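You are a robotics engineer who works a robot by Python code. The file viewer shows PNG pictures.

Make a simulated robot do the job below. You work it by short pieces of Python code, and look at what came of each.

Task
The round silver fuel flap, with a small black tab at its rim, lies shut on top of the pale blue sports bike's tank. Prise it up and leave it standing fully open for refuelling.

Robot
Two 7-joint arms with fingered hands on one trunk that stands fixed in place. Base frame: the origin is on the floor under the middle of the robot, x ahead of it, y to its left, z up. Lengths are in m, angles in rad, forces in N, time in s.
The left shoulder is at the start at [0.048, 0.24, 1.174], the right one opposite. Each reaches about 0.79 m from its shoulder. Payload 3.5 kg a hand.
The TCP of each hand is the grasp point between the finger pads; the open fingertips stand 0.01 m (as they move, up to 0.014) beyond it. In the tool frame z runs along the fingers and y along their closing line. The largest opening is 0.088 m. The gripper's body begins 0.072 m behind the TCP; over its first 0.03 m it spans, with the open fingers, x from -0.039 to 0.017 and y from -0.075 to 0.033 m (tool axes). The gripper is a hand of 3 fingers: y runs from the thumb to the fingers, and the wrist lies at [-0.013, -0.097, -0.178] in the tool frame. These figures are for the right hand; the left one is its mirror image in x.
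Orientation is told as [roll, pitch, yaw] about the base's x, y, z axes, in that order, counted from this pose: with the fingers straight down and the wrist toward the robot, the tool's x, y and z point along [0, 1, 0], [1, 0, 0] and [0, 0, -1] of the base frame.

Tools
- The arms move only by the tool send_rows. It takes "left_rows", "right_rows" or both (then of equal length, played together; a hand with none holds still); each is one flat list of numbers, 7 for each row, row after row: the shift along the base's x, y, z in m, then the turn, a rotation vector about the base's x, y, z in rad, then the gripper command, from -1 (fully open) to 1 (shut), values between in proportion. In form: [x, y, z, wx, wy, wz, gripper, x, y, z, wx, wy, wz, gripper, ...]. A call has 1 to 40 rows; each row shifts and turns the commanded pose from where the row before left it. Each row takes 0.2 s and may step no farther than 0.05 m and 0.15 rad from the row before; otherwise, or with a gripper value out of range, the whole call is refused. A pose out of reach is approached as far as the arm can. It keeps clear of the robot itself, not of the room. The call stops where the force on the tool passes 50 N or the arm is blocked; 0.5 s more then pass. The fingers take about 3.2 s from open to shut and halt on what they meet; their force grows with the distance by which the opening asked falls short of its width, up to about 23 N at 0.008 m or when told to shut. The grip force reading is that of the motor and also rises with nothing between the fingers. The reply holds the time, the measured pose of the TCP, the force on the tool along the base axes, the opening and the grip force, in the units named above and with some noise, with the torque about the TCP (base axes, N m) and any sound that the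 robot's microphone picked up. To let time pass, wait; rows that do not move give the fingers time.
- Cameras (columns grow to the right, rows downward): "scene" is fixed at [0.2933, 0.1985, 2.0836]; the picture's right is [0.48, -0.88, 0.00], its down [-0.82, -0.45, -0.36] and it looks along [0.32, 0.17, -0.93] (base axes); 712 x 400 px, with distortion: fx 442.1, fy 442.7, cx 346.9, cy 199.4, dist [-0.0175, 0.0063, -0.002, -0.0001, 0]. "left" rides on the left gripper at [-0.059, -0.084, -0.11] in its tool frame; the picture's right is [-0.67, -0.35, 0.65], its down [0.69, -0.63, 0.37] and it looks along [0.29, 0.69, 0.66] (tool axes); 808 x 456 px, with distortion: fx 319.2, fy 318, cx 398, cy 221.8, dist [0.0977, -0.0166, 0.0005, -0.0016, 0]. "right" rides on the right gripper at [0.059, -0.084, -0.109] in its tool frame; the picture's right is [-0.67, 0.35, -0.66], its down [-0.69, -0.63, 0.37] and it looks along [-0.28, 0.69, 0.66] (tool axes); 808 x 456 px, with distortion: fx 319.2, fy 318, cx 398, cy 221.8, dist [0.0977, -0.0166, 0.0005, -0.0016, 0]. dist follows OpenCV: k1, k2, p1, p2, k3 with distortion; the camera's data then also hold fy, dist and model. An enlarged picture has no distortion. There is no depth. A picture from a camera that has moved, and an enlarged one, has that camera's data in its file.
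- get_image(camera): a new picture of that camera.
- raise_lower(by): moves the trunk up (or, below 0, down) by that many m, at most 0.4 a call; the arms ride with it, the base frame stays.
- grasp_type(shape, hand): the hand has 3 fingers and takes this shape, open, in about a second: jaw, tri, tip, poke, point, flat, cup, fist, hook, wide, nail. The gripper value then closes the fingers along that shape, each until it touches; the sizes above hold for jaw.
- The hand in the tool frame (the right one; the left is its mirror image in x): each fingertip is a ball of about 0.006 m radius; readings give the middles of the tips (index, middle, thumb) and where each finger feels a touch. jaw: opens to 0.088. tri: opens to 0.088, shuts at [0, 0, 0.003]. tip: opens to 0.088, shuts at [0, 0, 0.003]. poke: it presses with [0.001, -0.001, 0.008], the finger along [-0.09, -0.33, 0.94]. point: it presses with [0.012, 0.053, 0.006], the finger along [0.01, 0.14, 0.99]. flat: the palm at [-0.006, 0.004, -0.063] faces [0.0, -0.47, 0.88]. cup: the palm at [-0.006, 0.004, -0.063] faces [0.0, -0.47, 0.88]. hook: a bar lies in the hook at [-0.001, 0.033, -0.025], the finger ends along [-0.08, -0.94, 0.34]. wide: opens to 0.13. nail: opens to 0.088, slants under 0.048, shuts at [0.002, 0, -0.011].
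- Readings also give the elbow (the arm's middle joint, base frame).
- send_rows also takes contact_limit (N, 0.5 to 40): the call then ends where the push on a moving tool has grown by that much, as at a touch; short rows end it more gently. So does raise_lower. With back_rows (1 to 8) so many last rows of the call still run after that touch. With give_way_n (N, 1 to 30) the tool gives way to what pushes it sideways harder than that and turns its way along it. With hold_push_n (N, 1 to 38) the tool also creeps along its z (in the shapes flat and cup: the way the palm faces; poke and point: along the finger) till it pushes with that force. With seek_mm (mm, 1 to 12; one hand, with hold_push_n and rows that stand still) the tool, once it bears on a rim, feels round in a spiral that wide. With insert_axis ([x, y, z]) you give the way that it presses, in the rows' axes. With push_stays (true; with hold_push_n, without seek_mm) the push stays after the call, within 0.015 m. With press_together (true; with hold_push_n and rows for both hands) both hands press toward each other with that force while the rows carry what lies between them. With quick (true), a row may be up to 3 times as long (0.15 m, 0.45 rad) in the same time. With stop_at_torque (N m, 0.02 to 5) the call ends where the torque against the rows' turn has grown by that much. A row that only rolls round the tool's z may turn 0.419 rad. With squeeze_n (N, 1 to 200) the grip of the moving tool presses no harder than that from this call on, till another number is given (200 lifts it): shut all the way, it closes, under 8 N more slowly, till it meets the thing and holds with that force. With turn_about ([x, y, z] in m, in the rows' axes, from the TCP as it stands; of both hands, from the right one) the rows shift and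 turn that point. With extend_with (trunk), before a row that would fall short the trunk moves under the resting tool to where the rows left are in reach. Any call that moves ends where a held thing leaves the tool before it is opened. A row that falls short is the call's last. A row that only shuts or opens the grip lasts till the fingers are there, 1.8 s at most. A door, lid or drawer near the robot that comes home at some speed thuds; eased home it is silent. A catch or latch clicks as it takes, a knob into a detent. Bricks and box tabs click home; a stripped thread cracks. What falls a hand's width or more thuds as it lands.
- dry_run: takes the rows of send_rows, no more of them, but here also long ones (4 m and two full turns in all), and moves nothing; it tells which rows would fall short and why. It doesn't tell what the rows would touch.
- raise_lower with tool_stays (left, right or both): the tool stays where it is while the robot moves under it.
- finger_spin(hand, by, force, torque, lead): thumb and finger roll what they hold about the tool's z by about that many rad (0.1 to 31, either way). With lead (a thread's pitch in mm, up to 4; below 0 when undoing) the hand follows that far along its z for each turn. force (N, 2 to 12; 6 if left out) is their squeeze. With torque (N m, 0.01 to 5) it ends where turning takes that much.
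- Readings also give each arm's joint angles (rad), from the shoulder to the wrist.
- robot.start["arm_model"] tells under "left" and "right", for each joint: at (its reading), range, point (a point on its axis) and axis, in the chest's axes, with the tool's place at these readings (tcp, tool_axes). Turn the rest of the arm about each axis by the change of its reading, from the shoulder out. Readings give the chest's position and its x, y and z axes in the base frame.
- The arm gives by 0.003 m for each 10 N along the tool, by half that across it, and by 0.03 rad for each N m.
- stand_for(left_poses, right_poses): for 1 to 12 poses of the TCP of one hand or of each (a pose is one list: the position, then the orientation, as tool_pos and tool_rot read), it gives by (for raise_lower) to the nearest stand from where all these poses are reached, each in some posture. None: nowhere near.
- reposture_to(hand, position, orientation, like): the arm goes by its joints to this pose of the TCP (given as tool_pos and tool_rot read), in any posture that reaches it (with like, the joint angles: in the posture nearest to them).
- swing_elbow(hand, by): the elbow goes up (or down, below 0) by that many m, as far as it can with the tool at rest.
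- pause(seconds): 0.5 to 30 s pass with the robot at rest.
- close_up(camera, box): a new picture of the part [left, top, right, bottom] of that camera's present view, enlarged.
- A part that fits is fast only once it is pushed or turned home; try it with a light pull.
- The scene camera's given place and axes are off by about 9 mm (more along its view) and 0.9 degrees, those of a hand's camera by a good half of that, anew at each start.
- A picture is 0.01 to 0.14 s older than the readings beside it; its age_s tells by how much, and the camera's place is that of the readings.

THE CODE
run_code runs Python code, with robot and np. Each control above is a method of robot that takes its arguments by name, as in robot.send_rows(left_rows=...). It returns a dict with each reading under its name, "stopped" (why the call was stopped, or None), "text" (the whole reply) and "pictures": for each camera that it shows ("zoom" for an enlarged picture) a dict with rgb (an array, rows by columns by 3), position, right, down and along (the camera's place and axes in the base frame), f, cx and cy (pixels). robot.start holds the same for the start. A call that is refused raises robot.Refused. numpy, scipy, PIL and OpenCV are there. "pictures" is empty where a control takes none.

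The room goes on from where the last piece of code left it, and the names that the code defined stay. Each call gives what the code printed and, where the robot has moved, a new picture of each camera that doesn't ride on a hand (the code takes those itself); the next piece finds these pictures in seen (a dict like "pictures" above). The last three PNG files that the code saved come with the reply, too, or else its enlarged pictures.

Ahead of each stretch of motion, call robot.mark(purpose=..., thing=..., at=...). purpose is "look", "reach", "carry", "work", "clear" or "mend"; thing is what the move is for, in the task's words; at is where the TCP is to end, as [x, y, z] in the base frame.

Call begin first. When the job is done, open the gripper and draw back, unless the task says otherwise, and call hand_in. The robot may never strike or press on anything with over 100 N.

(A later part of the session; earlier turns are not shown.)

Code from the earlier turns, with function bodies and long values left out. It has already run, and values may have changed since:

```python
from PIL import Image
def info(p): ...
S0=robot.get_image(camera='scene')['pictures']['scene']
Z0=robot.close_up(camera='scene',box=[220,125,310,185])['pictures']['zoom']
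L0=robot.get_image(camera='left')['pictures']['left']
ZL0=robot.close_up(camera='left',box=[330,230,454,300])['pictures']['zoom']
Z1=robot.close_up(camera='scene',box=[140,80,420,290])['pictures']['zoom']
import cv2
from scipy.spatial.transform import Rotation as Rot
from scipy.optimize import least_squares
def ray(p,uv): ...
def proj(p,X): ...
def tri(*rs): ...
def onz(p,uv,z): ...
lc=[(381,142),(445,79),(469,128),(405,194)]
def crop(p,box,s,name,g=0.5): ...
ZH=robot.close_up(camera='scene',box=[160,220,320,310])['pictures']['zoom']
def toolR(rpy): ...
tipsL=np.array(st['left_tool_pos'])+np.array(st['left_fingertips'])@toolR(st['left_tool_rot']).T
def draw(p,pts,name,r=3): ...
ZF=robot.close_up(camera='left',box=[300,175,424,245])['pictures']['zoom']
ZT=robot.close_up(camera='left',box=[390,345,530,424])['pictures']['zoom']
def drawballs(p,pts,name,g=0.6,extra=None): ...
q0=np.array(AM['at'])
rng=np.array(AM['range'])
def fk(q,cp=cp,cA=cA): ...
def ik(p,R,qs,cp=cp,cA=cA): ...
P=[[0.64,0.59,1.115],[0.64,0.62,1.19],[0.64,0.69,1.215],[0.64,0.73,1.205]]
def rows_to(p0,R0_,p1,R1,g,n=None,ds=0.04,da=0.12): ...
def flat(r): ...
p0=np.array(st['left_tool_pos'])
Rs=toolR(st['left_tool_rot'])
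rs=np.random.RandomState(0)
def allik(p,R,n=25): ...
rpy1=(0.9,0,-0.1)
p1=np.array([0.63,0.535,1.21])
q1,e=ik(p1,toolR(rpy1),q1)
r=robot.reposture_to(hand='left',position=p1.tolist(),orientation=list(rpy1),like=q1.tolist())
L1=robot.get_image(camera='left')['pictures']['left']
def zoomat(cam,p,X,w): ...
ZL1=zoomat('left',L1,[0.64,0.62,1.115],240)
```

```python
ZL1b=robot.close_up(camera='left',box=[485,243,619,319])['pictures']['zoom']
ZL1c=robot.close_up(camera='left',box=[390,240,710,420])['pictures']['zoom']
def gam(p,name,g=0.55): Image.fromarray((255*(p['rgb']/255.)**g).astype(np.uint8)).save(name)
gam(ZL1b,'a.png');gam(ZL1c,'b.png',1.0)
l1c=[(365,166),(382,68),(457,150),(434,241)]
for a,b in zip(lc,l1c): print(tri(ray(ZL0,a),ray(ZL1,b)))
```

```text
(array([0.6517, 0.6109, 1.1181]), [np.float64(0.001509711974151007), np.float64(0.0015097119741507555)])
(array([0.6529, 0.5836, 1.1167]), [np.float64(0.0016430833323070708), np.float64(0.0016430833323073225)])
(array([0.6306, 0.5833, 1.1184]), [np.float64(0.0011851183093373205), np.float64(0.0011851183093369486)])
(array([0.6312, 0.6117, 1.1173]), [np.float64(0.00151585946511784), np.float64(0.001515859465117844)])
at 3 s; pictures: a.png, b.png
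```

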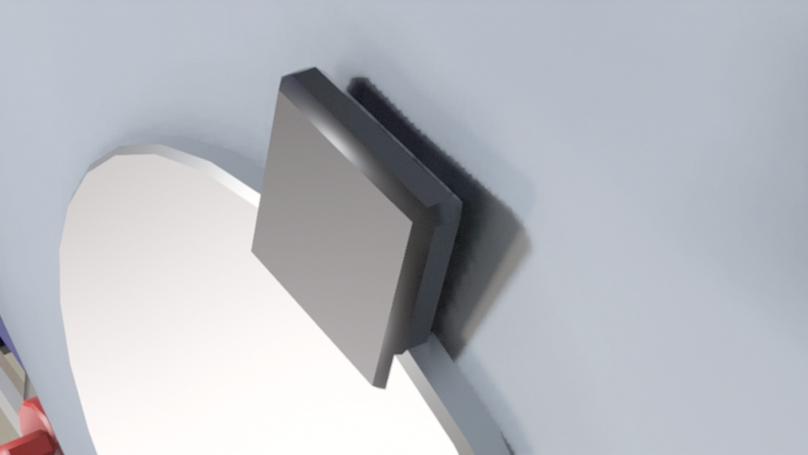

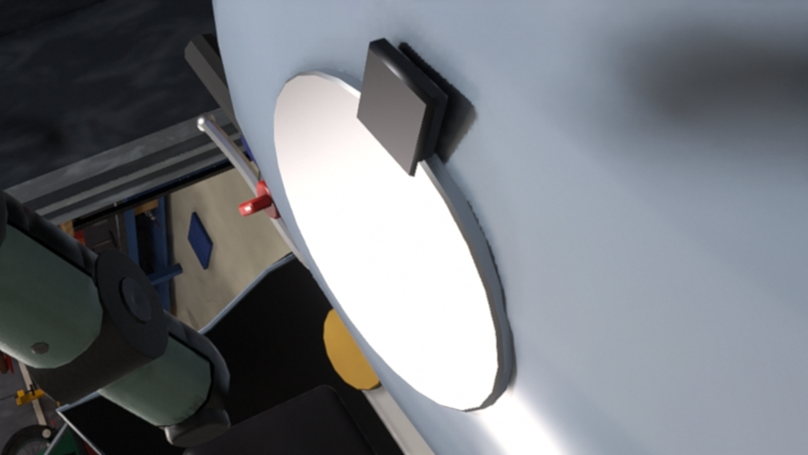

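```python
def rimpts(p,seed,test,excl):
    im=p['rgb'].astype(int);m=test(im).astype(np.uint8)
    m=cv2.morphologyEx(m,cv2.MORPH_OPEN,np.ones((3,3),np.uint8))
    n,lab=cv2.connectedComponents(m);m=(lab==lab[seed[1],seed[0]]).astype(np.uint8)
    c=max(cv2.findContours(m,cv2.RETR_EXTERNAL,cv2.CHAIN_APPROX_NONE)[0],key=len)[:,0]
    return np.array([q for q in c[::14] if not excl(*q)],float)
rz=rimpts(Z0,(310,200),lambda im:(im[...,0]>im[...,2]-3)&(im[...,0]>160),lambda u,v:u>385 and 215<v<295)
rl0=rimpts(ZL0,(310,260),lambda im:(im[...,0]>im[...,2]-3)&(im[...,0]>160),lambda u,v:(u>372 and 112<v<205) or (u<275 and v>262))
rl1=rimpts(ZL1c,(400,270),lambda im:(im[...,0]>im[...,2]-3)&(im[...,0]>190),lambda u,v:(u>335 and 60<v<185))
ims=[]
for p,c in((Z0,rz),(ZL0,rl0),(ZL1c,rl1)):
    im=p['rgb'].copy()
    for u,v in c: cv2.circle(im,(int(u),int(v)),2,(255,0,0),-1)
    ims.append(cv2.copyMakeBorder(im[:,150:550],0,456-im.shape[0],0,0,0))
Image.fromarray(np.hstack(ims)).save('a.png')
def corr(p,e):
    M=np.array([p['right'],p['down'],p['along']]).T
    M2=M@Rot.from_rotvec(e[3:]).as_matrix()
    q=dict(p);q['position']=np.array(p['position'])+M@e[:3];q['right'],q['down'],q['along']=M2.T;return q
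def tips(r): return np.array(r['left_tool_pos'])+np.array(r['left_fingertips'])@toolR(r['left_tool_rot']).T
def model(x):
    C=x[:3];F=Rot.from_rotvec(x[3:6]).as_matrix();rad,y1,y2,w,h=x[6:11]
    return C,F,rad,C+np.array([[w,-y1,h],[w,-y2,h],[-w,-y2,h],[-w,-y1,h]])@F.T
views=[(Z0,'s',[(425,224.5),(487.5,255),(456.5,301.5),(393.5,269.5)],rz),(ZL0,'l',[(381,142),(443.5,80),(468,129),(404.5,194)],rl0),(ZL1b,'l',[(251,249),(279,91),(412,222),(373,385)],None),(ZL1c,'l',None,rl1)]
grp=[0,1,2,2]
def res(x):
    C,F,rad,tc=model(x);el,es=x[11:17],x[17:23];out=[]
    for (p,k,c,rim),g in zip(views,grp):
        q=corr(p,el+x[17+6*g:23+6*g] if k=='l' else es)
        if c is not None: out+=list(((proj(q,tc)-np.array(c))/1.5).ravel())
        if rim is not None:
            for uv in rim:
                o,d=ray(q,uv);X=o+d*((C-o)@F[:,2])/(d@F[:,2]);out.append((np.linalg.norm(X-C)-rad)/0.0012)
    out+=list(((proj(corr(ZF,el),tipsL[:2])-np.array([[514,224],[420,335]]))/5).ravel())
    out+=list(((proj(corr(ZT,el),tipsL[2:])-np.array([[392,236]]))/12).ravel())
    out+=list(((proj(corr(ZH,es),tipsL[2:])-np.array([[225,372]]))/10).ravel())
    out+=list(el[:3]/0.004)+list(el[3:]/0.008)+list(es[:3]/0.01)+list(es[3:]/0.016)
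    for g in range(1,max(grp)+1): out+=list(x[17+6*g:20+6*g]/0.0007)+list(x[20+6*g:23+6*g]/0.002)
    return np.array(out)
x0=np.r_[0.641,0.648,1.116,0,0,0,0.046,0.037,0.065,0.011,0.002,np.zeros(24)]
s=least_squares(res,x0,x_scale=0.01);X=s.x;print(s.cost,len(s.fun));print(X[:11]);print(X[11:].reshape(-1,6));print(model(X)[3])
print(np.sqrt(np.diag(np.linalg.inv(s.jac.T@s.jac)))[:11])
q=corr(ZL1b,X[11:17]+X[29:35]);tc=model(X)[3]
def atxy(p,uv,xy):
    o,d=ray(p,uv);t=((np.array(xy)-o[:2])@d[:2])/(d[:2]@d[:2]);return o+t*d
print('bottom near',atxy(q,(462,203),tc[2][:2]+[-0.001,-0.001]),'bottom far',atxy(q,(316,67),tc[1][:2]+[0.001,-0.001]))
for z in (1.108,1.105,1.102,1.099): print(z,[onz(q,uv,z) for uv in [(358,77),(530,240),(458,358)]])
```

```text
6.579480148737945 184
[ 0.6428  0.6525  1.1186  0.0021  0.0023 -0.0039  0.0488  0.042   0.0689
  0.0106  0.0009]
[[ 0.001   0.0009  0.0007  0.0055 -0.0041  0.002 ]
 [-0.0079 -0.0125  0.0067  0.0158 -0.0047  0.006 ]
 [-0.0001 -0.     -0.0001  0.0003 -0.0007 -0.0002]
 [ 0.0001 -0.     -0.      0.0002  0.0003  0.0004]]
[[0.6532 0.6105 1.1194]
 [0.6531 0.5835 1.1193]
 [0.632  0.5836 1.1194]
 [0.6321 0.6105 1.1194]]
[0.0019 0.0022 0.0016 0.0077 0.0056 0.0065 0.0003 0.0005 0.0006 0.0001
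 0.0003]
bottom near [0.6312 0.5824 1.1143] bottom far [0.6537 0.5828 1.1142]
1.108 [array([0.6537, 0.5873, 1.108 ]), array([0.6276, 0.5876, 1.108 ]), array([0.632 , 0.6122, 1.108 ])]
1.105 [array([0.6567, 0.5913, 1.105 ]), array([0.6299, 0.5916, 1.105 ]), array([0.6344, 0.6168, 1.105 ])]
1.102 [array([0.6596, 0.5953, 1.102 ]), array([0.6322, 0.5956, 1.102 ]), array([0.6368, 0.6214, 1.102 ])]
1.099 [array([0.6626, 0.5992, 1.099 ]), array([0.6345, 0.5996, 1.099 ]), array([0.6392, 0.626 , 1.099 ])]
at 3 s; pictures: a.png
```

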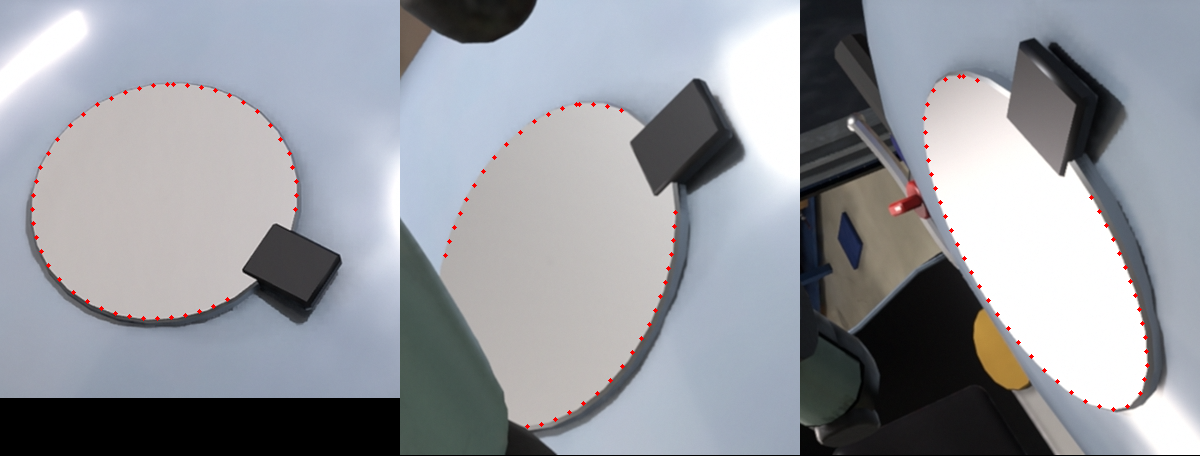

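```python
el=X[11:17];es=X[17:23]
cZ0=corr(Z0,es);cZL0=corr(ZL0,el+X[23:29]);cZL1b=corr(ZL1b,el+X[29:35])
print(tri(ray(cZ0,(452,323)),ray(cZL0,(494,154)),ray(cZL1b,(530,240))))
print(tri(ray(cZ0,(452,323)),ray(cZL1b,(530,240))))
print(tri(ray(cZ0,(404,291)),ray(cZL0,(437,194)),ray(cZL1b,(458,358))))
def silh(p,uvs):
    return [ray(p,uv) for uv in uvs]
SIL=silh(corr(Z1,es),[(168,170),(178,122),(205,90),(250,63),(320,45),(380,57),(440,95),(490,150),(530,215),(185,235),(240,287),(340,335),(420,358)])+silh(corr(L1,el),[(465,215),(470,165),(487,118),(520,55),(545,15),(472,265),(497,330),(560,425)])+silh(corr(L0,el),[(400,200),(450,181),(500,177),(350,248)])
def r2(x):
    c=np.array([0.6428,x[0],x[1]]);a=x[2:5];out=[]
    for o,d in SIL:
        o2=(o-c)/a;d2=d/a;d2/=np.linalg.norm(d2);out.append((np.linalg.norm(np.cross(o2,d2))-1)*0.2*(10 if abs(o[2]-1.23)<0.02 else 1))
    return out
s2=least_squares(r2,[0.65,0.95,0.2,0.3,0.17]);print(s2.x,np.round(s2.fun,3))
def tankz(x,y):
    e=s2.x;return e[1]+e[4]*np.sqrt(max(0,1-((x-0.6428)/e[2])**2-((y-e[0])/e[3])**2))
for y in (0.45,0.5,0.55,0.58,0.6,0.65,0.7,0.75): print(y,[round(tankz(x,y),4) for x in (0.643,0.62,0.59,0.55)])
```

```text
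(array([0.6261, 0.5838, 1.1109]), [np.float64(0.0005385447976753379), np.float64(0.0002082476409528144), np.float64(0.0006118360745623641)])
(array([0.6261, 0.5838, 1.1107]), [np.float64(0.0005660517889328352), np.float64(0.0005660517889328274)])
(array([0.6285, 0.605 , 1.1129]), [np.float64(0.00018222608722893272), np.float64(0.00033634593607785834), np.float64(0.00035585913705713185)])
[0.6356 0.9333 0.2338 0.2489 0.1963] [ 0.017  0.026  0.023  0.015  0.01  -0.002 -0.015 -0.01   0.021 -0.001
 -0.031 -0.034  0.009  0.024  0.02  -0.01  -0.017  0.     0.008 -0.018
 -0.016 -0.003  0.005  0.027  0.007]
0.45 [np.float64(1.0641), np.float64(1.0627), np.float64(1.0563), np.float64(1.0383)]
0.5 [np.float64(1.0979), np.float64(1.0968), np.float64(1.0918), np.float64(1.0783)]
0.55 [np.float64(1.1176), np.float64(1.1166), np.float64(1.1122), np.float64(1.1004)]
0.58 [np.float64(1.1247), np.float64(1.1237), np.float64(1.1195), np.float64(1.1081)]
0.6 [np.float64(1.1276), np.float64(1.1267), np.float64(1.1225), np.float64(1.1113)]
0.65 [np.float64(1.1293), np.float64(1.1284), np.float64(1.1242), np.float64(1.1131)]
0.7 [np.float64(1.1229), np.float64(1.122), np.float64(1.1177), np.float64(1.1062)]
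0.75 [np.float64(1.1077), np.float64(1.1066), np.float64(1.1019), np.float64(1.0893)]
at 3 s; pictures: none, as the robot has not moved
```

```python
def brief(r):
    for k in ('stopped','clock','left_tool_pos','left_tool_rot','left_ft_force','left_moment','left_grip_width','left_finger_force','left_fingertips','left_joint angles'): print(k,r.get(k))
    for l in r['text'].split('\n'):
        if not l.startswith(('right','chest','trunk','clock','left_tool','left_ft_force:','left_moment','left_grip','left_finger_force','left_fingertips','left_joint','left_elbow','left_shape')): print('  >',l)
    print('tips',tips(r).round(4).tolist())
cmd_p=p1.copy();cmd_R=toolR(rpy1)
p2=np.array([0.643,0.578,1.14]);rpy2=(1.05,0,0)
robot.mark(purpose='reach',thing="the fuel flap's black tab",at=p2.tolist())
r=robot.grasp_type(shape='tip',hand='left');brief(r)
rows=rows_to(cmd_p,cmd_R,p2,toolR(rpy2),0.05,n=8)
r=robot.send_rows(left_rows=flat(rows));brief(r);r2_=r
cmd_p=p2.copy();cmd_R=toolR(rpy2)
L2=robot.get_image(camera='left')['pictures']['left'];Image.fromarray(L2['rgb']).save('l2.png')
ZL2=zoomat('left',L2,[0.64,0.585,1.128],200);drawballs(corr(ZL2,el),tips(r),'zl2.png',extra=model(X)[3])
```

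```text
stopped None
clock 4.0
left_tool_pos [0.63, 0.535, 1.2093]
left_tool_rot [0.897, -0.003, -0.101]
left_ft_force [1.1, -0.2, -0.2]
left_moment [0.01, 0.05, 0.0]
left_grip_width 0.0873
left_finger_force 0.1
left_fingertips [[0.0001, 0.0484, 0.0016], [0.0076, -0.0033, -0.0371], [-0.0008, -0.0498, 0.0006]]
left_joint angles [1.52, 1.332, -1.021, 1.272, 1.222, -1.508, 0.335]
tips [[0.6783, 0.5314, 1.2085], [0.6242, 0.5112, 1.2384], [0.5805, 0.54, 1.2082]]
stopped None
clock 6.2
left_tool_pos [0.6415, 0.5781, 1.137]
left_tool_rot [1.047, 0.006, -0.003]
left_ft_force [-0.3, 0.7, -0.6]
left_moment [-0.02, 0.01, 0.02]
left_grip_width 0.0416
left_finger_force 0.0
left_fingertips [[-0.0005, 0.0255, 0.0032], [0.0079, -0.0033, -0.041], [0.0001, -0.0281, 0.0023]]
left_joint angles [1.388, 1.272, -1.096, 1.194, 0.942, -1.384, 0.428]
  > left joints allow a turn about the tool's z of: [0.873, -1.571]
tips [[0.667, 0.5805, 1.1348], [0.6383, 0.5466, 1.1644], [0.6134, 0.5802, 1.1361]]
at 6 s; pictures: scene, l2.png, zl2.png
```

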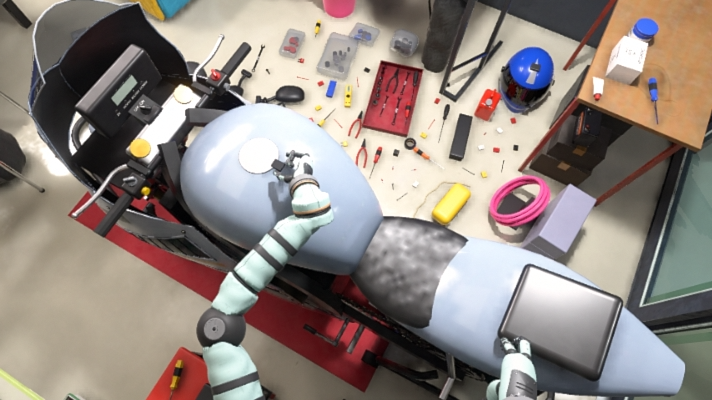

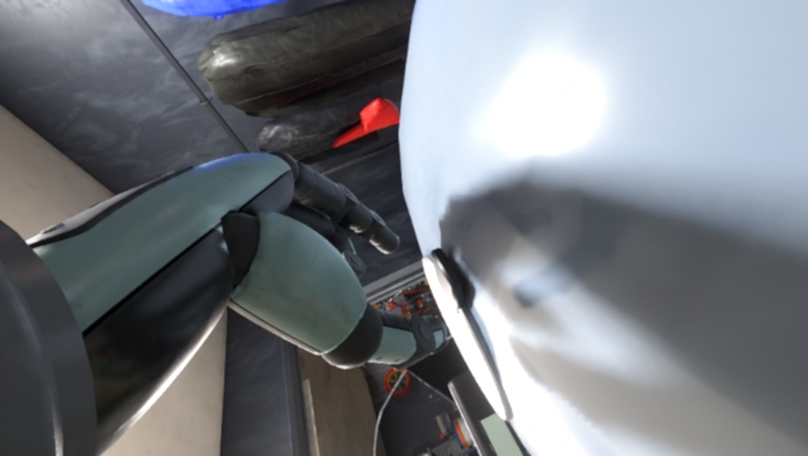

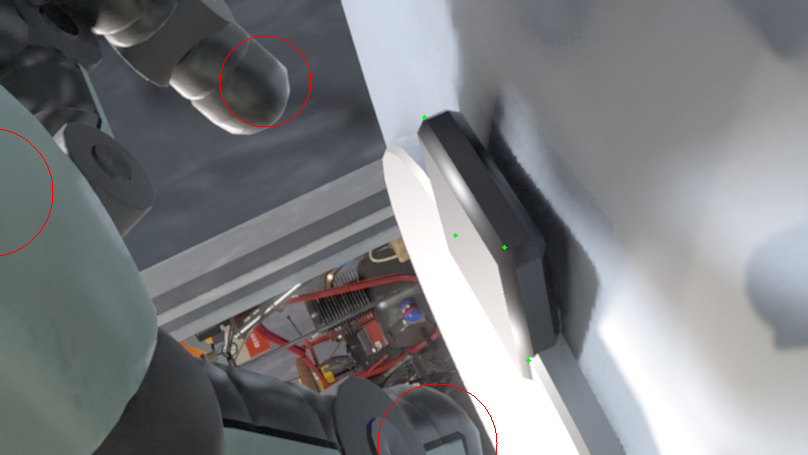

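```python
g=robot.get_image(camera='left');print(g['text']);L2=g['pictures']['left'];print(info(L2))
# camera mount in the tool frame, from the start
Mc=Rs.T@np.array([L0['right'],L0['down'],L0['along']]).T;tcam=Rs.T@(np.array(L0['position'])-p0)
def toolfrom(p):
    R=np.array([p['right'],p['down'],p['along']]).T@Mc.T;return np.array(p['position'])-R@tcam,R
def rpyof(R): return Rot.from_matrix(R@toolR((0,0,0)).T).as_euler('xyz')
for p in (L1,ZL2,L2): a,b=toolfrom(p);print(a,rpyof(b))
ZL2=robot.close_up(camera='left',box=[300,215,560,362])['pictures']['zoom']
a,b=toolfrom(ZL2);drawballs(corr(ZL2,el),a+np.array(r['left_fingertips'])@b.T,'a.png',extra=model(X)[3])
ZL2b=robot.close_up(camera='left',box=[385,240,519,316])['pictures']['zoom'];gam(ZL2b,'b.png',0.7)
Z2=robot.close_up(camera='scene',box=[230,130,349,197])['pictures']['zoom'];drawballs(corr(Z2,es),a+np.array(r['left_fingertips'])@b.T,'c.png',g=0.8,extra=model(X)[3])
```

```text
taken
{'position': [0.556, 0.4553, 1.1434], 'right': [-0.3528, 0.2333, -0.9061], 'down': [-0.6257, 0.6612, 0.4139], 'along': [0.6957, 0.713, -0.0873], 'f': 319.2, 'cx': 398.0, 'cy': 221.8, 'fy': 318.0, 'dist': [0.0977, -0.0166, 0.0005, -0.0016, 0.0], 'model': 'radial', 'age_s': 0.02, 'rgb': (456, 808, 3)}
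[0.6316 0.5363 1.2089] [ 0.8995 -0.0026 -0.1011]
[0.6426 0.5802 1.1386] [ 1.0487  0.0038 -0.004 ]
[0.6426 0.5802 1.1386] [ 1.0487  0.0038 -0.004 ]
at 6 s; pictures: a.png, b.png, c.png
```

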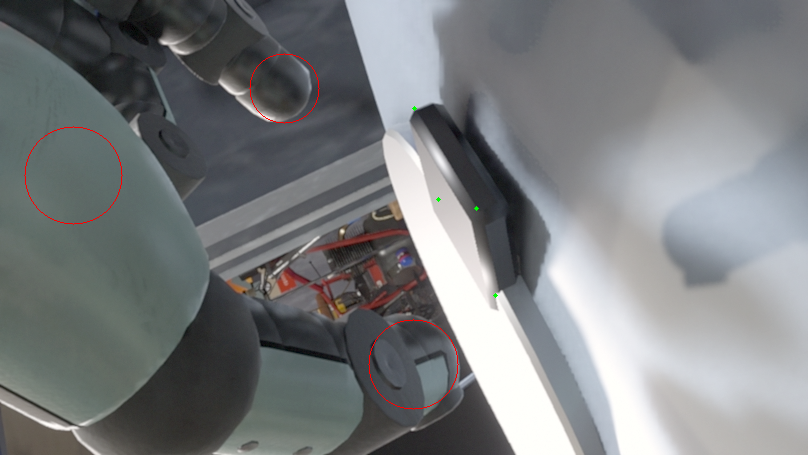

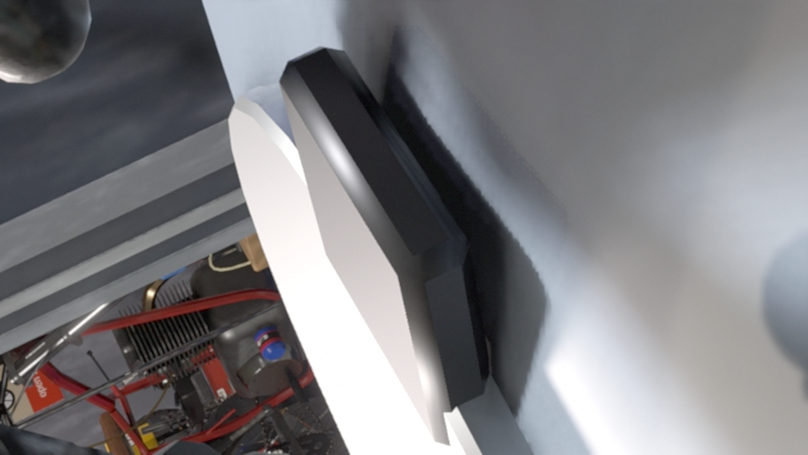

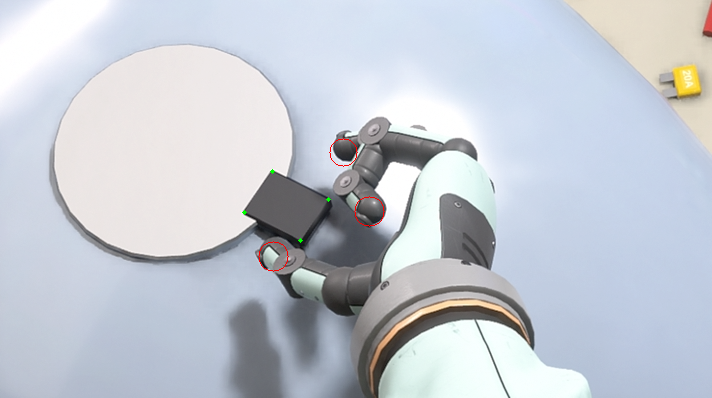

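```python
views.append((ZL2b,'l',[(326,255),(280,82),(398,272),(434,441)],None));grp.append(3)
s=least_squares(res,np.r_[X,np.zeros(6)],x_scale=0.01);X=s.x;print(s.cost);print(X[:11]);print(X[11:].reshape(-1,6));tc=model(X)[3];print(tc)
el=X[11:17];es=X[17:23]
cl=corr(ZL2,el+X[35:41]);cs=corr(Z2,es)
print('index',tri(ray(cl,(277,89)),ray(cs,(345,149))))
print('thumb',tri(ray(cl,(410,360)),ray(cs,(272,253))))
print('read',tips(r))
c2=corr(ZL2b,el+X[35:41])
for uv in [(424,281),(461,264),(469,243)]: print(atxy(c2,uv,tc[2][:2]+[-0.001,-0.0005]))
print(tri(ray(corr(Z0,es),(452,323)),ray(corr(ZL1b,el+X[29:35]),(530,240)),ray(c2,(549,292))))
```

```text
9.70737967649561
[ 0.6415  0.6521  1.1201  0.0067  0.0017 -0.0008  0.0486  0.0417  0.0686
  0.0105  0.0009]
[[ 0.0011  0.0008  0.0004  0.0044 -0.0049  0.0041]
 [-0.0081 -0.0124  0.0087  0.0159 -0.0054  0.0049]
 [-0.     -0.0001 -0.      0.0003 -0.0005 -0.0003]
 [-0.0001  0.0004 -0.0002 -0.0014 -0.0003  0.001 ]
 [ 0.0001 -0.0004  0.0001  0.0015  0.0005 -0.0004]]
[[0.652  0.6104 1.1206]
 [0.6519 0.5834 1.1205]
 [0.631  0.5835 1.1205]
 [0.631  0.6104 1.1207]]
index (array([0.6688, 0.5827, 1.1371]), [np.float64(0.0003511089890027674), np.float64(0.00035110898900277354)])
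thumb (array([0.6156, 0.5838, 1.1372]), [np.float64(0.0007026430327602255), np.float64(0.0007026430327601629)])
read [[0.667  0.5805 1.1348]
 [0.6383 0.5466 1.1644]
 [0.6134 0.5802 1.1361]]
[0.6293 0.5833 1.1191]
[0.6293 0.5833 1.116 ]
[0.6302 0.5828 1.1148]
(array([0.6249, 0.584 , 1.1116]), [np.float64(0.0007972865925851898), np.float64(0.00036133177883570676), np.float64(0.00046826392007510114)])
at 6 s; pictures: none, as the robot has not moved
```

```python
d=np.array([-0.0005,0.0068,-0.019])
robot.mark(purpose='reach',thing="the fuel flap's black tab",at=(cmd_p+d).tolist())
rows=[[-0.0005,0.004,-0.007,0,0,0,0.2],[0,0.0028,-0.006,0,0,0,0.2],[0,0,-0.003,0,0,0,0.2],[0,0,-0.0015,0,0,0,0.2],[0,0,-0.0015,0,0,0,0.2]]
r=robot.send_rows(left_rows=flat(rows),contact_limit=3);brief(r)
def look(r,box=[350,215,550,328]):
    global ZLn,Zn,Ln
    Ln=robot.get_image(camera='left')['pictures']['left']
    ZLn=robot.close_up(camera='left',box=box)['pictures']['zoom'];gam(ZLn,'a.png',0.7)
    Zn=robot.close_up(camera='scene',box=[210,115,349,193])['pictures']['zoom'];gam(Zn,'b.png',0.8)
    a,b=toolfrom(ZLn);print('tool by camera',a,rpyof(b))
look(r,[330,215,570,350])
```

```text
stopped None
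clock 7.6
left_tool_pos [0.6425, 0.5843, 1.1202]
left_tool_rot [1.047, 0.004, -0.003]
left_ft_force [-0.2, 1.0, 0.2]
left_moment [-0.02, -0.01, 0.0]
left_grip_width 0.0352
left_finger_force 0.1
left_fingertips [[0.0002, 0.0237, 0.0033], [0.0075, -0.0029, -0.0394], [0.0001, -0.0249, 0.002]]
left_joint angles [1.351, 1.271, -1.101, 1.185, 0.911, -1.34, 0.44]
  > left joints allow a turn about the tool's z of: [0.873, -1.571]
tips [[0.6662, 0.5872, 1.1186], [0.6396, 0.5539, 1.1464], [0.6176, 0.5862, 1.1194]]
tool by camera [0.643  0.5853 1.1191] [ 1.0484  0.0042 -0.0078]
at 8 s; pictures: scene, a.png, b.png
```

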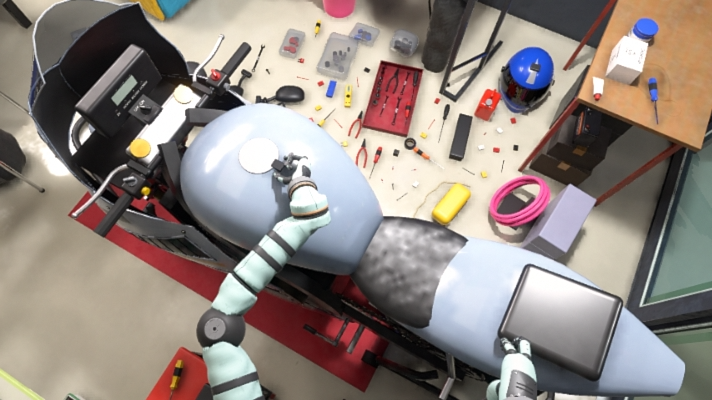

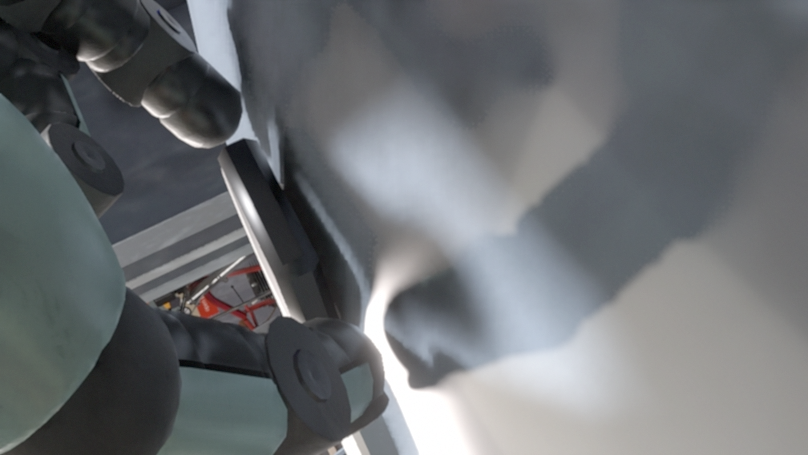

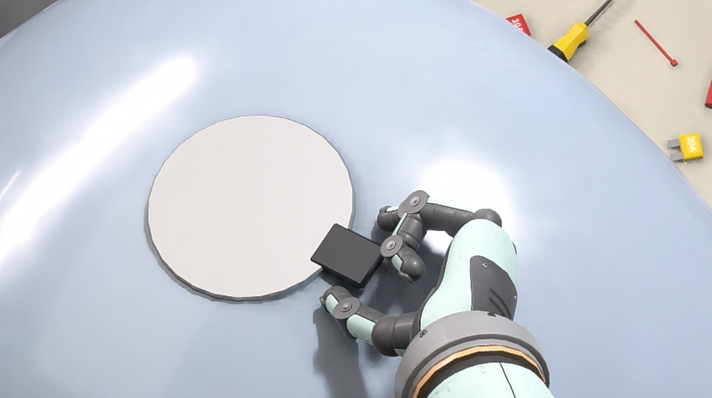

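```python
cmd_p=cmd_p+d
cl=corr(ZLn,el+X[35:41]);cs=corr(Zn,es)
print(proj(cl,tc))
print('index',tri(ray(cl,(206,112)),ray(cs,(387,219))))
print('thumb',tri(ray(cl,(338,362)),ray(cs,(336,298))))
crop(ZLn,(130,40,450,455),3,'a.png',0.55)
```

```text
[[256.8886 267.61  ]
 [215.2729 169.935 ]
 [271.073  287.2686]
 [309.8613 379.9474]]
index (array([0.6676, 0.5905, 1.1177]), [np.float64(0.0008348680497016801), np.float64(0.0008348680497018397)])
thumb (array([0.6206, 0.5904, 1.1168]), [np.float64(0.0005927742375085682), np.float64(0.0005927742375085177)])
at 8 s; pictures: a.png
```

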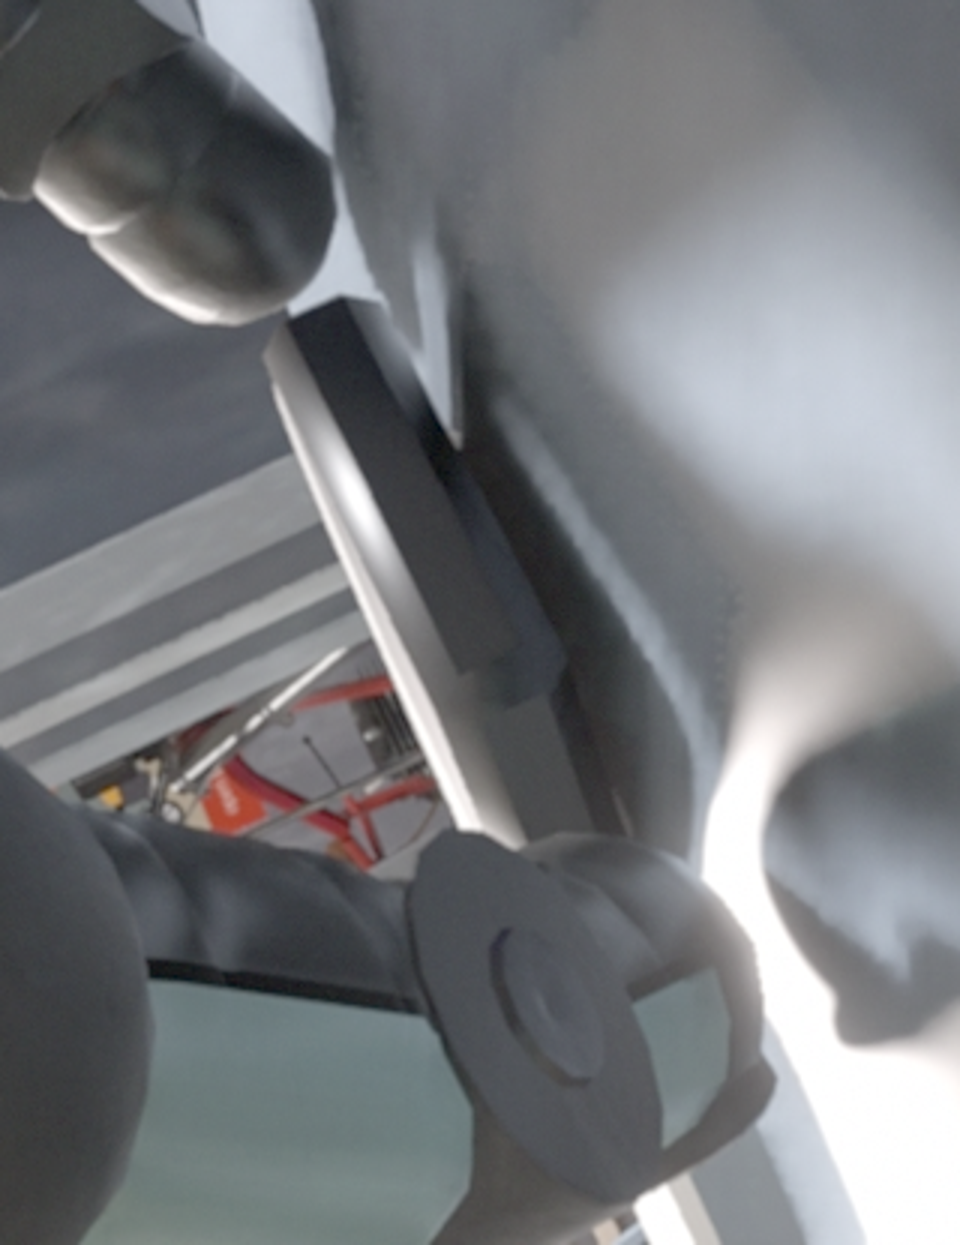

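```python
d=np.array([-0.001,0,-0.0005])
robot.mark(purpose='reach',thing="the fuel flap's black tab",at=(cmd_p+d).tolist())
r=robot.send_rows(left_rows=flat([list(d)+[0,0,0,1],[0,0,0,0,0,0,1],[0,0,0,0,0,0,1]]),squeeze_n=12);brief(r);cmd_p=cmd_p+d
look(r,[330,215,570,350]);rg=r
```

```text
stopped None
clock 8.7
left_tool_pos [0.6408, 0.5833, 1.1204]
left_tool_rot [1.047, 0.006, -0.003]
left_ft_force [-0.4, -0.4, 0.6]
left_moment [0.02, 0.03, -0.01]
left_grip_width 0.0185
left_finger_force 8.6
left_fingertips [[-0.0001, 0.0172, 0.0043], [0.0075, -0.0029, -0.0394], [-0.0002, -0.0182, 0.0027]]
left_joint angles [1.347, 1.276, -1.1, 1.194, 0.913, -1.344, 0.443]
  > left_mean force: [0.69, -0.13, 0.13]
  > left_touch: [[-0.0002, 0.0121, 0.0036], -, [0.0, -0.0139, 0.0053]]
  > left joints allow a turn about the tool's z of: [0.873, -1.571]
tips [[0.658, 0.5869, 1.1181], [0.638, 0.5529, 1.1466], [0.6226, 0.5856, 1.119]]
tool by camera [0.6422 0.5847 1.1195] [ 1.0483  0.0038 -0.0061]
at 9 s; pictures: scene, a.png, b.png
```

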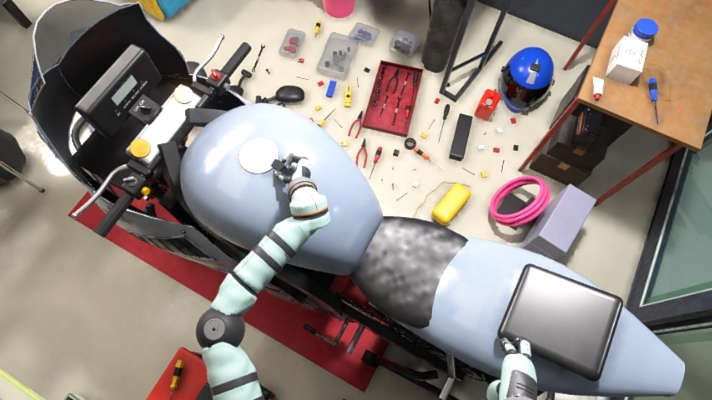

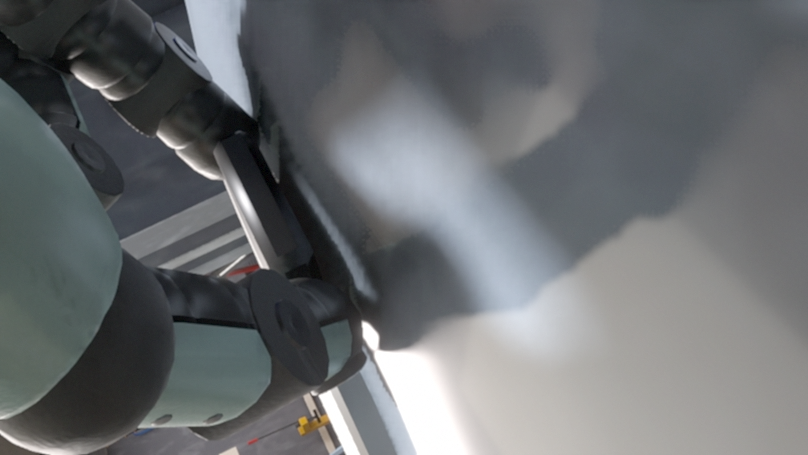

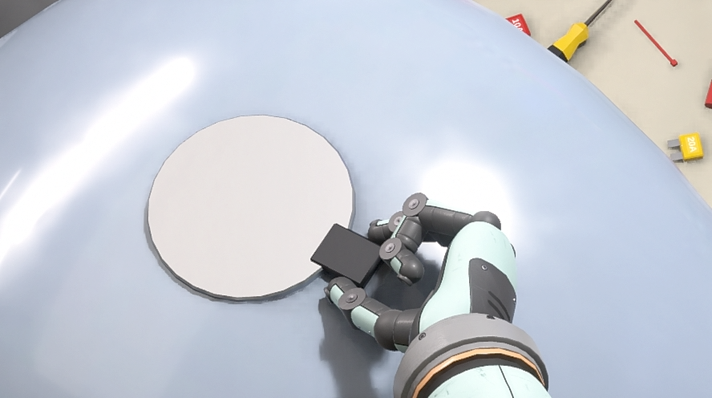

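```python
Rr=0.112
def arc(th,R=None):
    R=R or Rr
    return np.array([0,R*(1-np.cos(th)),R*np.sin(th)])
ths=np.radians([0,1,2.5,4.5,7,10,13,16.5,20])
rows=[list(arc(b)-arc(a))+[0,0,0,1] for a,b in zip(ths[:-1],ths[1:])]
grip_p=cmd_p.copy()
robot.mark(purpose='work',thing='fuel flap',at=(cmd_p+arc(ths[-1])).tolist())
r=robot.send_rows(left_rows=flat(rows),contact_limit=15);brief(r)
look(r,[300,200,620,380])
```

```text
stopped None
clock 11.0
left_tool_pos [0.6415, 0.5926, 1.1562]
left_tool_rot [1.046, 0.005, -0.004]
left_ft_force [-0.6, 2.3, -1.1]
left_moment [-0.01, -0.05, -0.01]
left_grip_width 0.0185
left_finger_force 10.4
left_fingertips [[-0.0005, 0.014, 0.0031], [0.0073, -0.0015, -0.0482], [-0.0002, -0.0182, 0.0027]]
left_joint angles [1.41, 1.278, -1.07, 1.143, 0.958, -1.363, 0.347]
  > left_touch: [[-0.0002, 0.011, 0.0036], -, [-0.0002, -0.0122, 0.0034]]
  > left joints allow a turn about the tool's z of: [0.698, -1.571]
tips [[0.6555, 0.595, 1.1541], [0.64, 0.5545, 1.1867], [0.6233, 0.5949, 1.1548]]
tool by camera [0.6421 0.5929 1.156 ] [ 1.0485  0.0045 -0.0047]
at 11 s; pictures: scene, a.png, b.png
```

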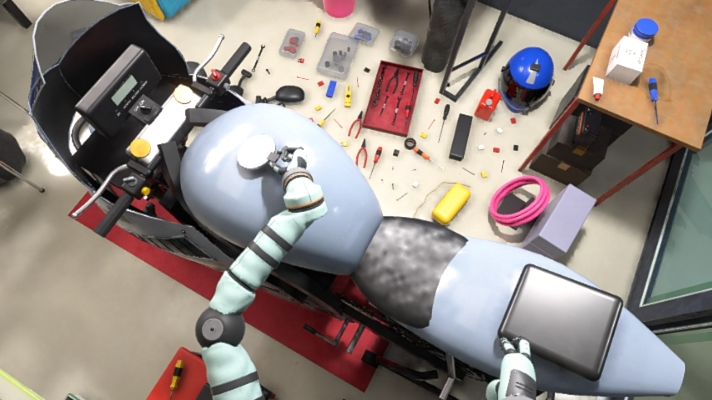

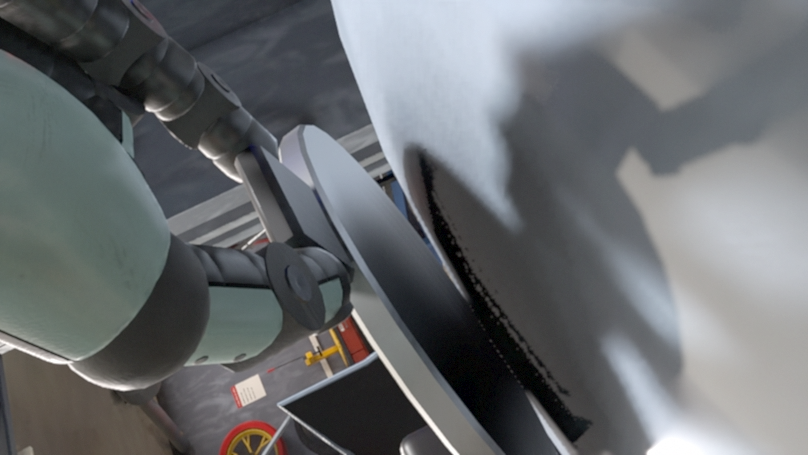

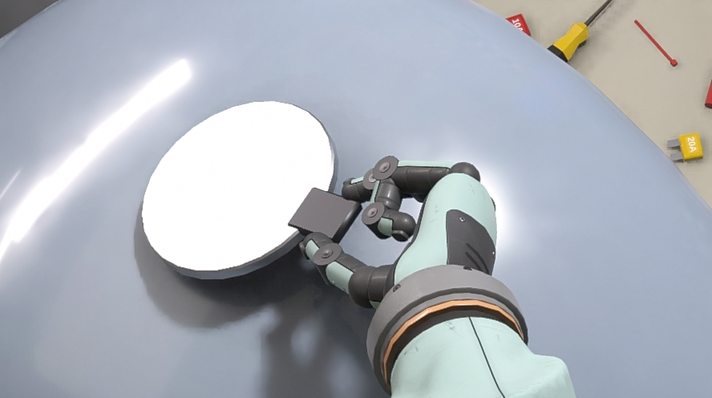

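```python
C0,F0,rad0,tc=model(X)
def opened(Pts,th,hy,hz):
    H=np.array([0,hy,hz]);return (np.atleast_2d(Pts)-H)@Rot.from_rotvec([-th,0,0]).as_matrix().T+H
rim=rimpts(Zn,(230,190),lambda im:im.min(2)>235,lambda u,v:u>283 and 180<v<240)
cs=corr(Zn,es);cl=corr(ZLn,el+X[35:41])
def rh(x):
    C=opened(C0,*x)[0];n=Rot.from_rotvec([-x[0],0,0]).apply(F0[:,2]);out=[]
    for uv in rim:
        o,d=ray(cs,uv);Y=o+d*((C-o)@n)/(d@n);out.append((np.linalg.norm(Y-C)-rad0)/0.0006)
    out+=list(((proj(cs,opened(tc,*x))-np.array([(312.5,188),(355,203),(331.5,238.5),(289,223.5)]))/1.2).ravel())
    out+=list(((proj(cl,opened(tc[1],*x))-np.array([(234,163)]))/3).ravel())
    out+=[(x[2]-1.117)/0.004]
    return out
sh=least_squares(rh,[0.35,0.702,1.117]);print(np.degrees(sh.x[0]),sh.x,sh.cost,np.sqrt(np.diag(np.linalg.inv(sh.jac.T@sh.jac))))
cpn=np.array(r['chest position']);cAn=np.array(r['chest axes']).T
off=np.array([0,-0.002,0.003])
pin0=grip_p+toolR(rpy2)@off
def pose(deg):
    s_=np.clip((deg-20)/80,0,1.15)
    R=toolR((1.05+0.5*s_,0,-0.16*np.clip((deg-55)/45,0,1.3)))
    return pin0+arc(np.radians(deg))-R@off,R
q=np.array(r['left_joint angles'])
for deg in range(20,121,10):
    p,R=pose(deg);q,e=ik(p,R,q,cpn,cAn);print(deg,p,q,round(e,4),'cam',p+R@tcam)
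degs=list(range(20,121,5));rows=[]
for a,b in zip(degs[:-1],degs[1:]): rows+=rows_to(*pose(a),*pose(b),1,n=1)
print(robot.dry_run(left_rows=flat(rows))['text'])
```

```text
18.733503603303344 [0.327  0.7043 1.1146] 10.174259317809886 [0.0031 0.001  0.0007]
20 [0.6415 0.5916 1.1588] [ 1.4082  1.271  -1.0724  1.1281  0.9477 -1.3507  0.3476] 0.0 cam [0.5554 0.4663 1.1631]
30 [0.6415 0.5997 1.1763] [ 1.4301  1.2737 -1.0828  1.1135  0.9054 -1.3436  0.3124] 0.0 cam [0.5554 0.4745 1.1728]
40 [0.6415 0.6108 1.1922] [ 1.4485  1.2767 -1.0957  1.0888  0.8579 -1.3183  0.2707] 0.0 cam [0.5554 0.4861 1.1808]
50 [0.6415 0.6246 1.2058] [ 1.463   1.2796 -1.1115  1.0549  0.8047 -1.2754  0.2261] 0.0 cam [0.5554 0.5007 1.1867]
60 [0.6414 0.6405 1.2168] [ 1.4675  1.2942 -1.1291  1.0278  0.7486 -1.1992  0.1728] 0.0 cam [0.5531 0.5196 1.19  ]
70 [0.6413 0.6581 1.2249] [ 1.4613  1.3196 -1.1482  1.0071  0.6883 -1.0904  0.1165] 0.0 cam [0.5489 0.5423 1.1905]
80 [0.6412 0.6768 1.2297] [ 1.4491  1.3408 -1.1688  0.9756  0.6171 -0.9687  0.0729] 0.0 cam [0.5449 0.5668 1.1879]
90 [0.6411 0.6962 1.2313] [ 1.4304  1.3551 -1.1892  0.9314  0.5291 -0.8365  0.0491] 0.0 cam [0.5413 0.5925 1.1821]
100 [0.641  0.7156 1.2294] [ 1.4035  1.3592 -1.2044  0.8717  0.413  -0.6972  0.0548] 0.0 cam [0.5381 0.6188 1.1731]
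110 [0.6409 0.7344 1.2241] [ 1.3643  1.3486 -1.201   0.7919  0.2474 -0.5548  0.1044] 0.0 cam [0.5354 0.645  1.161 ]
120 [0.6408 0.7521 1.2158] [ 1.3524  1.3097 -1.1999  0.6669  0.1536 -0.4326  0.1215] 0.0 cam [0.5344 0.6647 1.1513]
every row is in reach
left fingertips at the last pose, as now bent (base frame): [[0.655, 0.752, 1.216], [0.628, 0.704, 1.22], [0.623, 0.759, 1.216]]
at 11 s; pictures: scene
```

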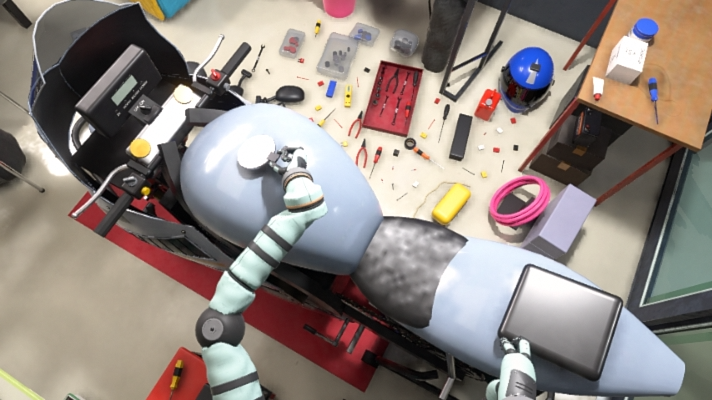

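```python
cmd_p=grip_p+arc(np.radians(20));cmd_R=toolR(rpy2)
Hc=pin0+np.array([0,0.1135,-0.003])
def pose(deg,yk=0.0):
    roll=1.05+0.52*np.clip((deg-20)/75,0,1.1)
    R=toolR((roll,0,-yk*np.clip((deg-80)/30,0,1.6)))
    return Hc+Rot.from_rotvec([-np.radians(deg),0,0]).apply(pin0-Hc)-R@off,R
def arcrows(degs,yk):
    rows=[];a=(cmd_p,cmd_R)
    for dg in degs:
        b=pose(dg,yk);rows+=rows_to(*a,*b,1,n=1);a=b
    return rows
degs=list(range(25,121,5))
for yk in (0,0.06,0.1,0.14):
    print(yk,robot.dry_run(left_rows=flat(arcrows(degs,yk)))['text'].split('\n')[0])
    q=np.array(r['left_joint angles']);o=[]
    for deg in (60,70,80,90,100,105,110,115):
        q,e=ik(*pose(deg,yk),q,cpn,cAn);o.append((deg,round(q[3],2),round(e,4)))
    print(o)
print(dict(enumerate(degs,1)))
```

```text
0 every row is in reach
[(60, np.float64(1.01), np.float64(0.0)), (70, np.float64(0.96), np.float64(0.0)), (80, np.float64(0.89), np.float64(0.0)), (90, np.float64(0.81), np.float64(0.0)), (100, np.float64(0.71), np.float64(0.0)), (105, np.float64(0.64), np.float64(0.0)), (110, np.float64(0.55), np.float64(0.0)), (115, np.float64(0.45), np.float64(0.0))]
0.06 every row is in reach
[(60, np.float64(1.01), np.float64(0.0)), (70, np.float64(0.96), np.float64(0.0)), (80, np.float64(0.89), np.float64(0.0)), (90, np.float64(0.83), np.float64(0.0)), (100, np.float64(0.76), np.float64(0.0)), (105, np.float64(0.71), np.float64(0.0)), (110, np.float64(0.64), np.float64(0.0)), (115, np.float64(0.57), np.float64(0.0))]
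0.1 every row is in reach
[(60, np.float64(1.01), np.float64(0.0)), (70, np.float64(0.96), np.float64(0.0)), (80, np.float64(0.89), np.float64(0.0)), (90, np.float64(0.85), np.float64(0.0)), (100, np.float64(0.78), np.float64(0.0)), (105, np.float64(0.74), np.float64(0.0)), (110, np.float64(0.69), np.float64(0.0)), (115, np.float64(0.63), np.float64(0.0))]
0.14 every row is in reach
[(60, np.float64(1.01), np.float64(0.0)), (70, np.float64(0.96), np.float64(0.0)), (80, np.float64(0.89), np.float64(0.0)), (90, np.float64(0.86), np.float64(0.0)), (100, np.float64(0.81), np.float64(0.0)), (105, np.float64(0.77), np.float64(0.0)), (110, np.float64(0.72), np.float64(0.0)), (115, np.float64(0.67), np.float64(0.0))]
{1: 25, 2: 30, 3: 35, 4: 40, 5: 45, 6: 50, 7: 55, 8: 60, 9: 65, 10: 70, 11: 75, 12: 80, 13: 85, 14: 90, 15: 95, 16: 100, 17: 105, 18: 110, 19: 115, 20: 120}
at 11 s; pictures: scene
```

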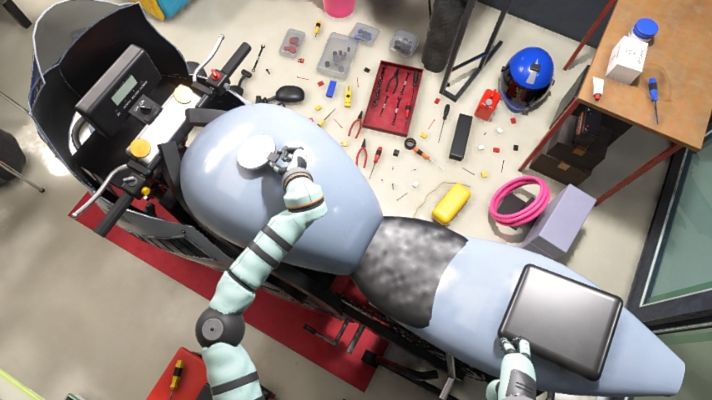

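```python
degs=[22,25]+list(range(29,74,4))+[76]
robot.mark(purpose='work',thing='fuel flap',at=pose(76)[0].tolist())
r=robot.send_rows(left_rows=flat(arcrows(degs,0)));brief(r)
if r['stopped'] is None: cmd_p,cmd_R=pose(76)
print(cmd_p)
look(r,[280,180,680,406])
```

```text
stopped None
clock 14.5
left_tool_pos [0.6415, 0.6736, 1.2266]
left_tool_rot [1.44, 0.005, -0.003]
left_ft_force [0.0, -0.9, -0.1]
left_moment [-0.05, -0.04, -0.02]
left_grip_width 0.0175
left_finger_force 12.1
left_fingertips [[-0.0004, 0.0141, 0.0038], [0.0075, -0.0017, -0.0502], [0.0003, -0.017, 0.0023]]
left_joint angles [1.47, 1.29, -1.182, 0.944, 0.599, -1.087, 0.141]
  > left_touch: [[-0.0008, 0.011, 0.0039], -, [0.0008, -0.0134, 0.0024]]
  > left joints allow a turn about the tool's z of: [0.524, -1.222]
tips [[0.6556, 0.6773, 1.2256], [0.6397, 0.6248, 1.2406], [0.6245, 0.676, 1.2267]]
[0.6415 0.6734 1.2273]
tool by camera [0.6421 0.6748 1.2274] [ 1.4392  0.0045 -0.0069]
at 15 s; pictures: scene, a.png, b.png
```

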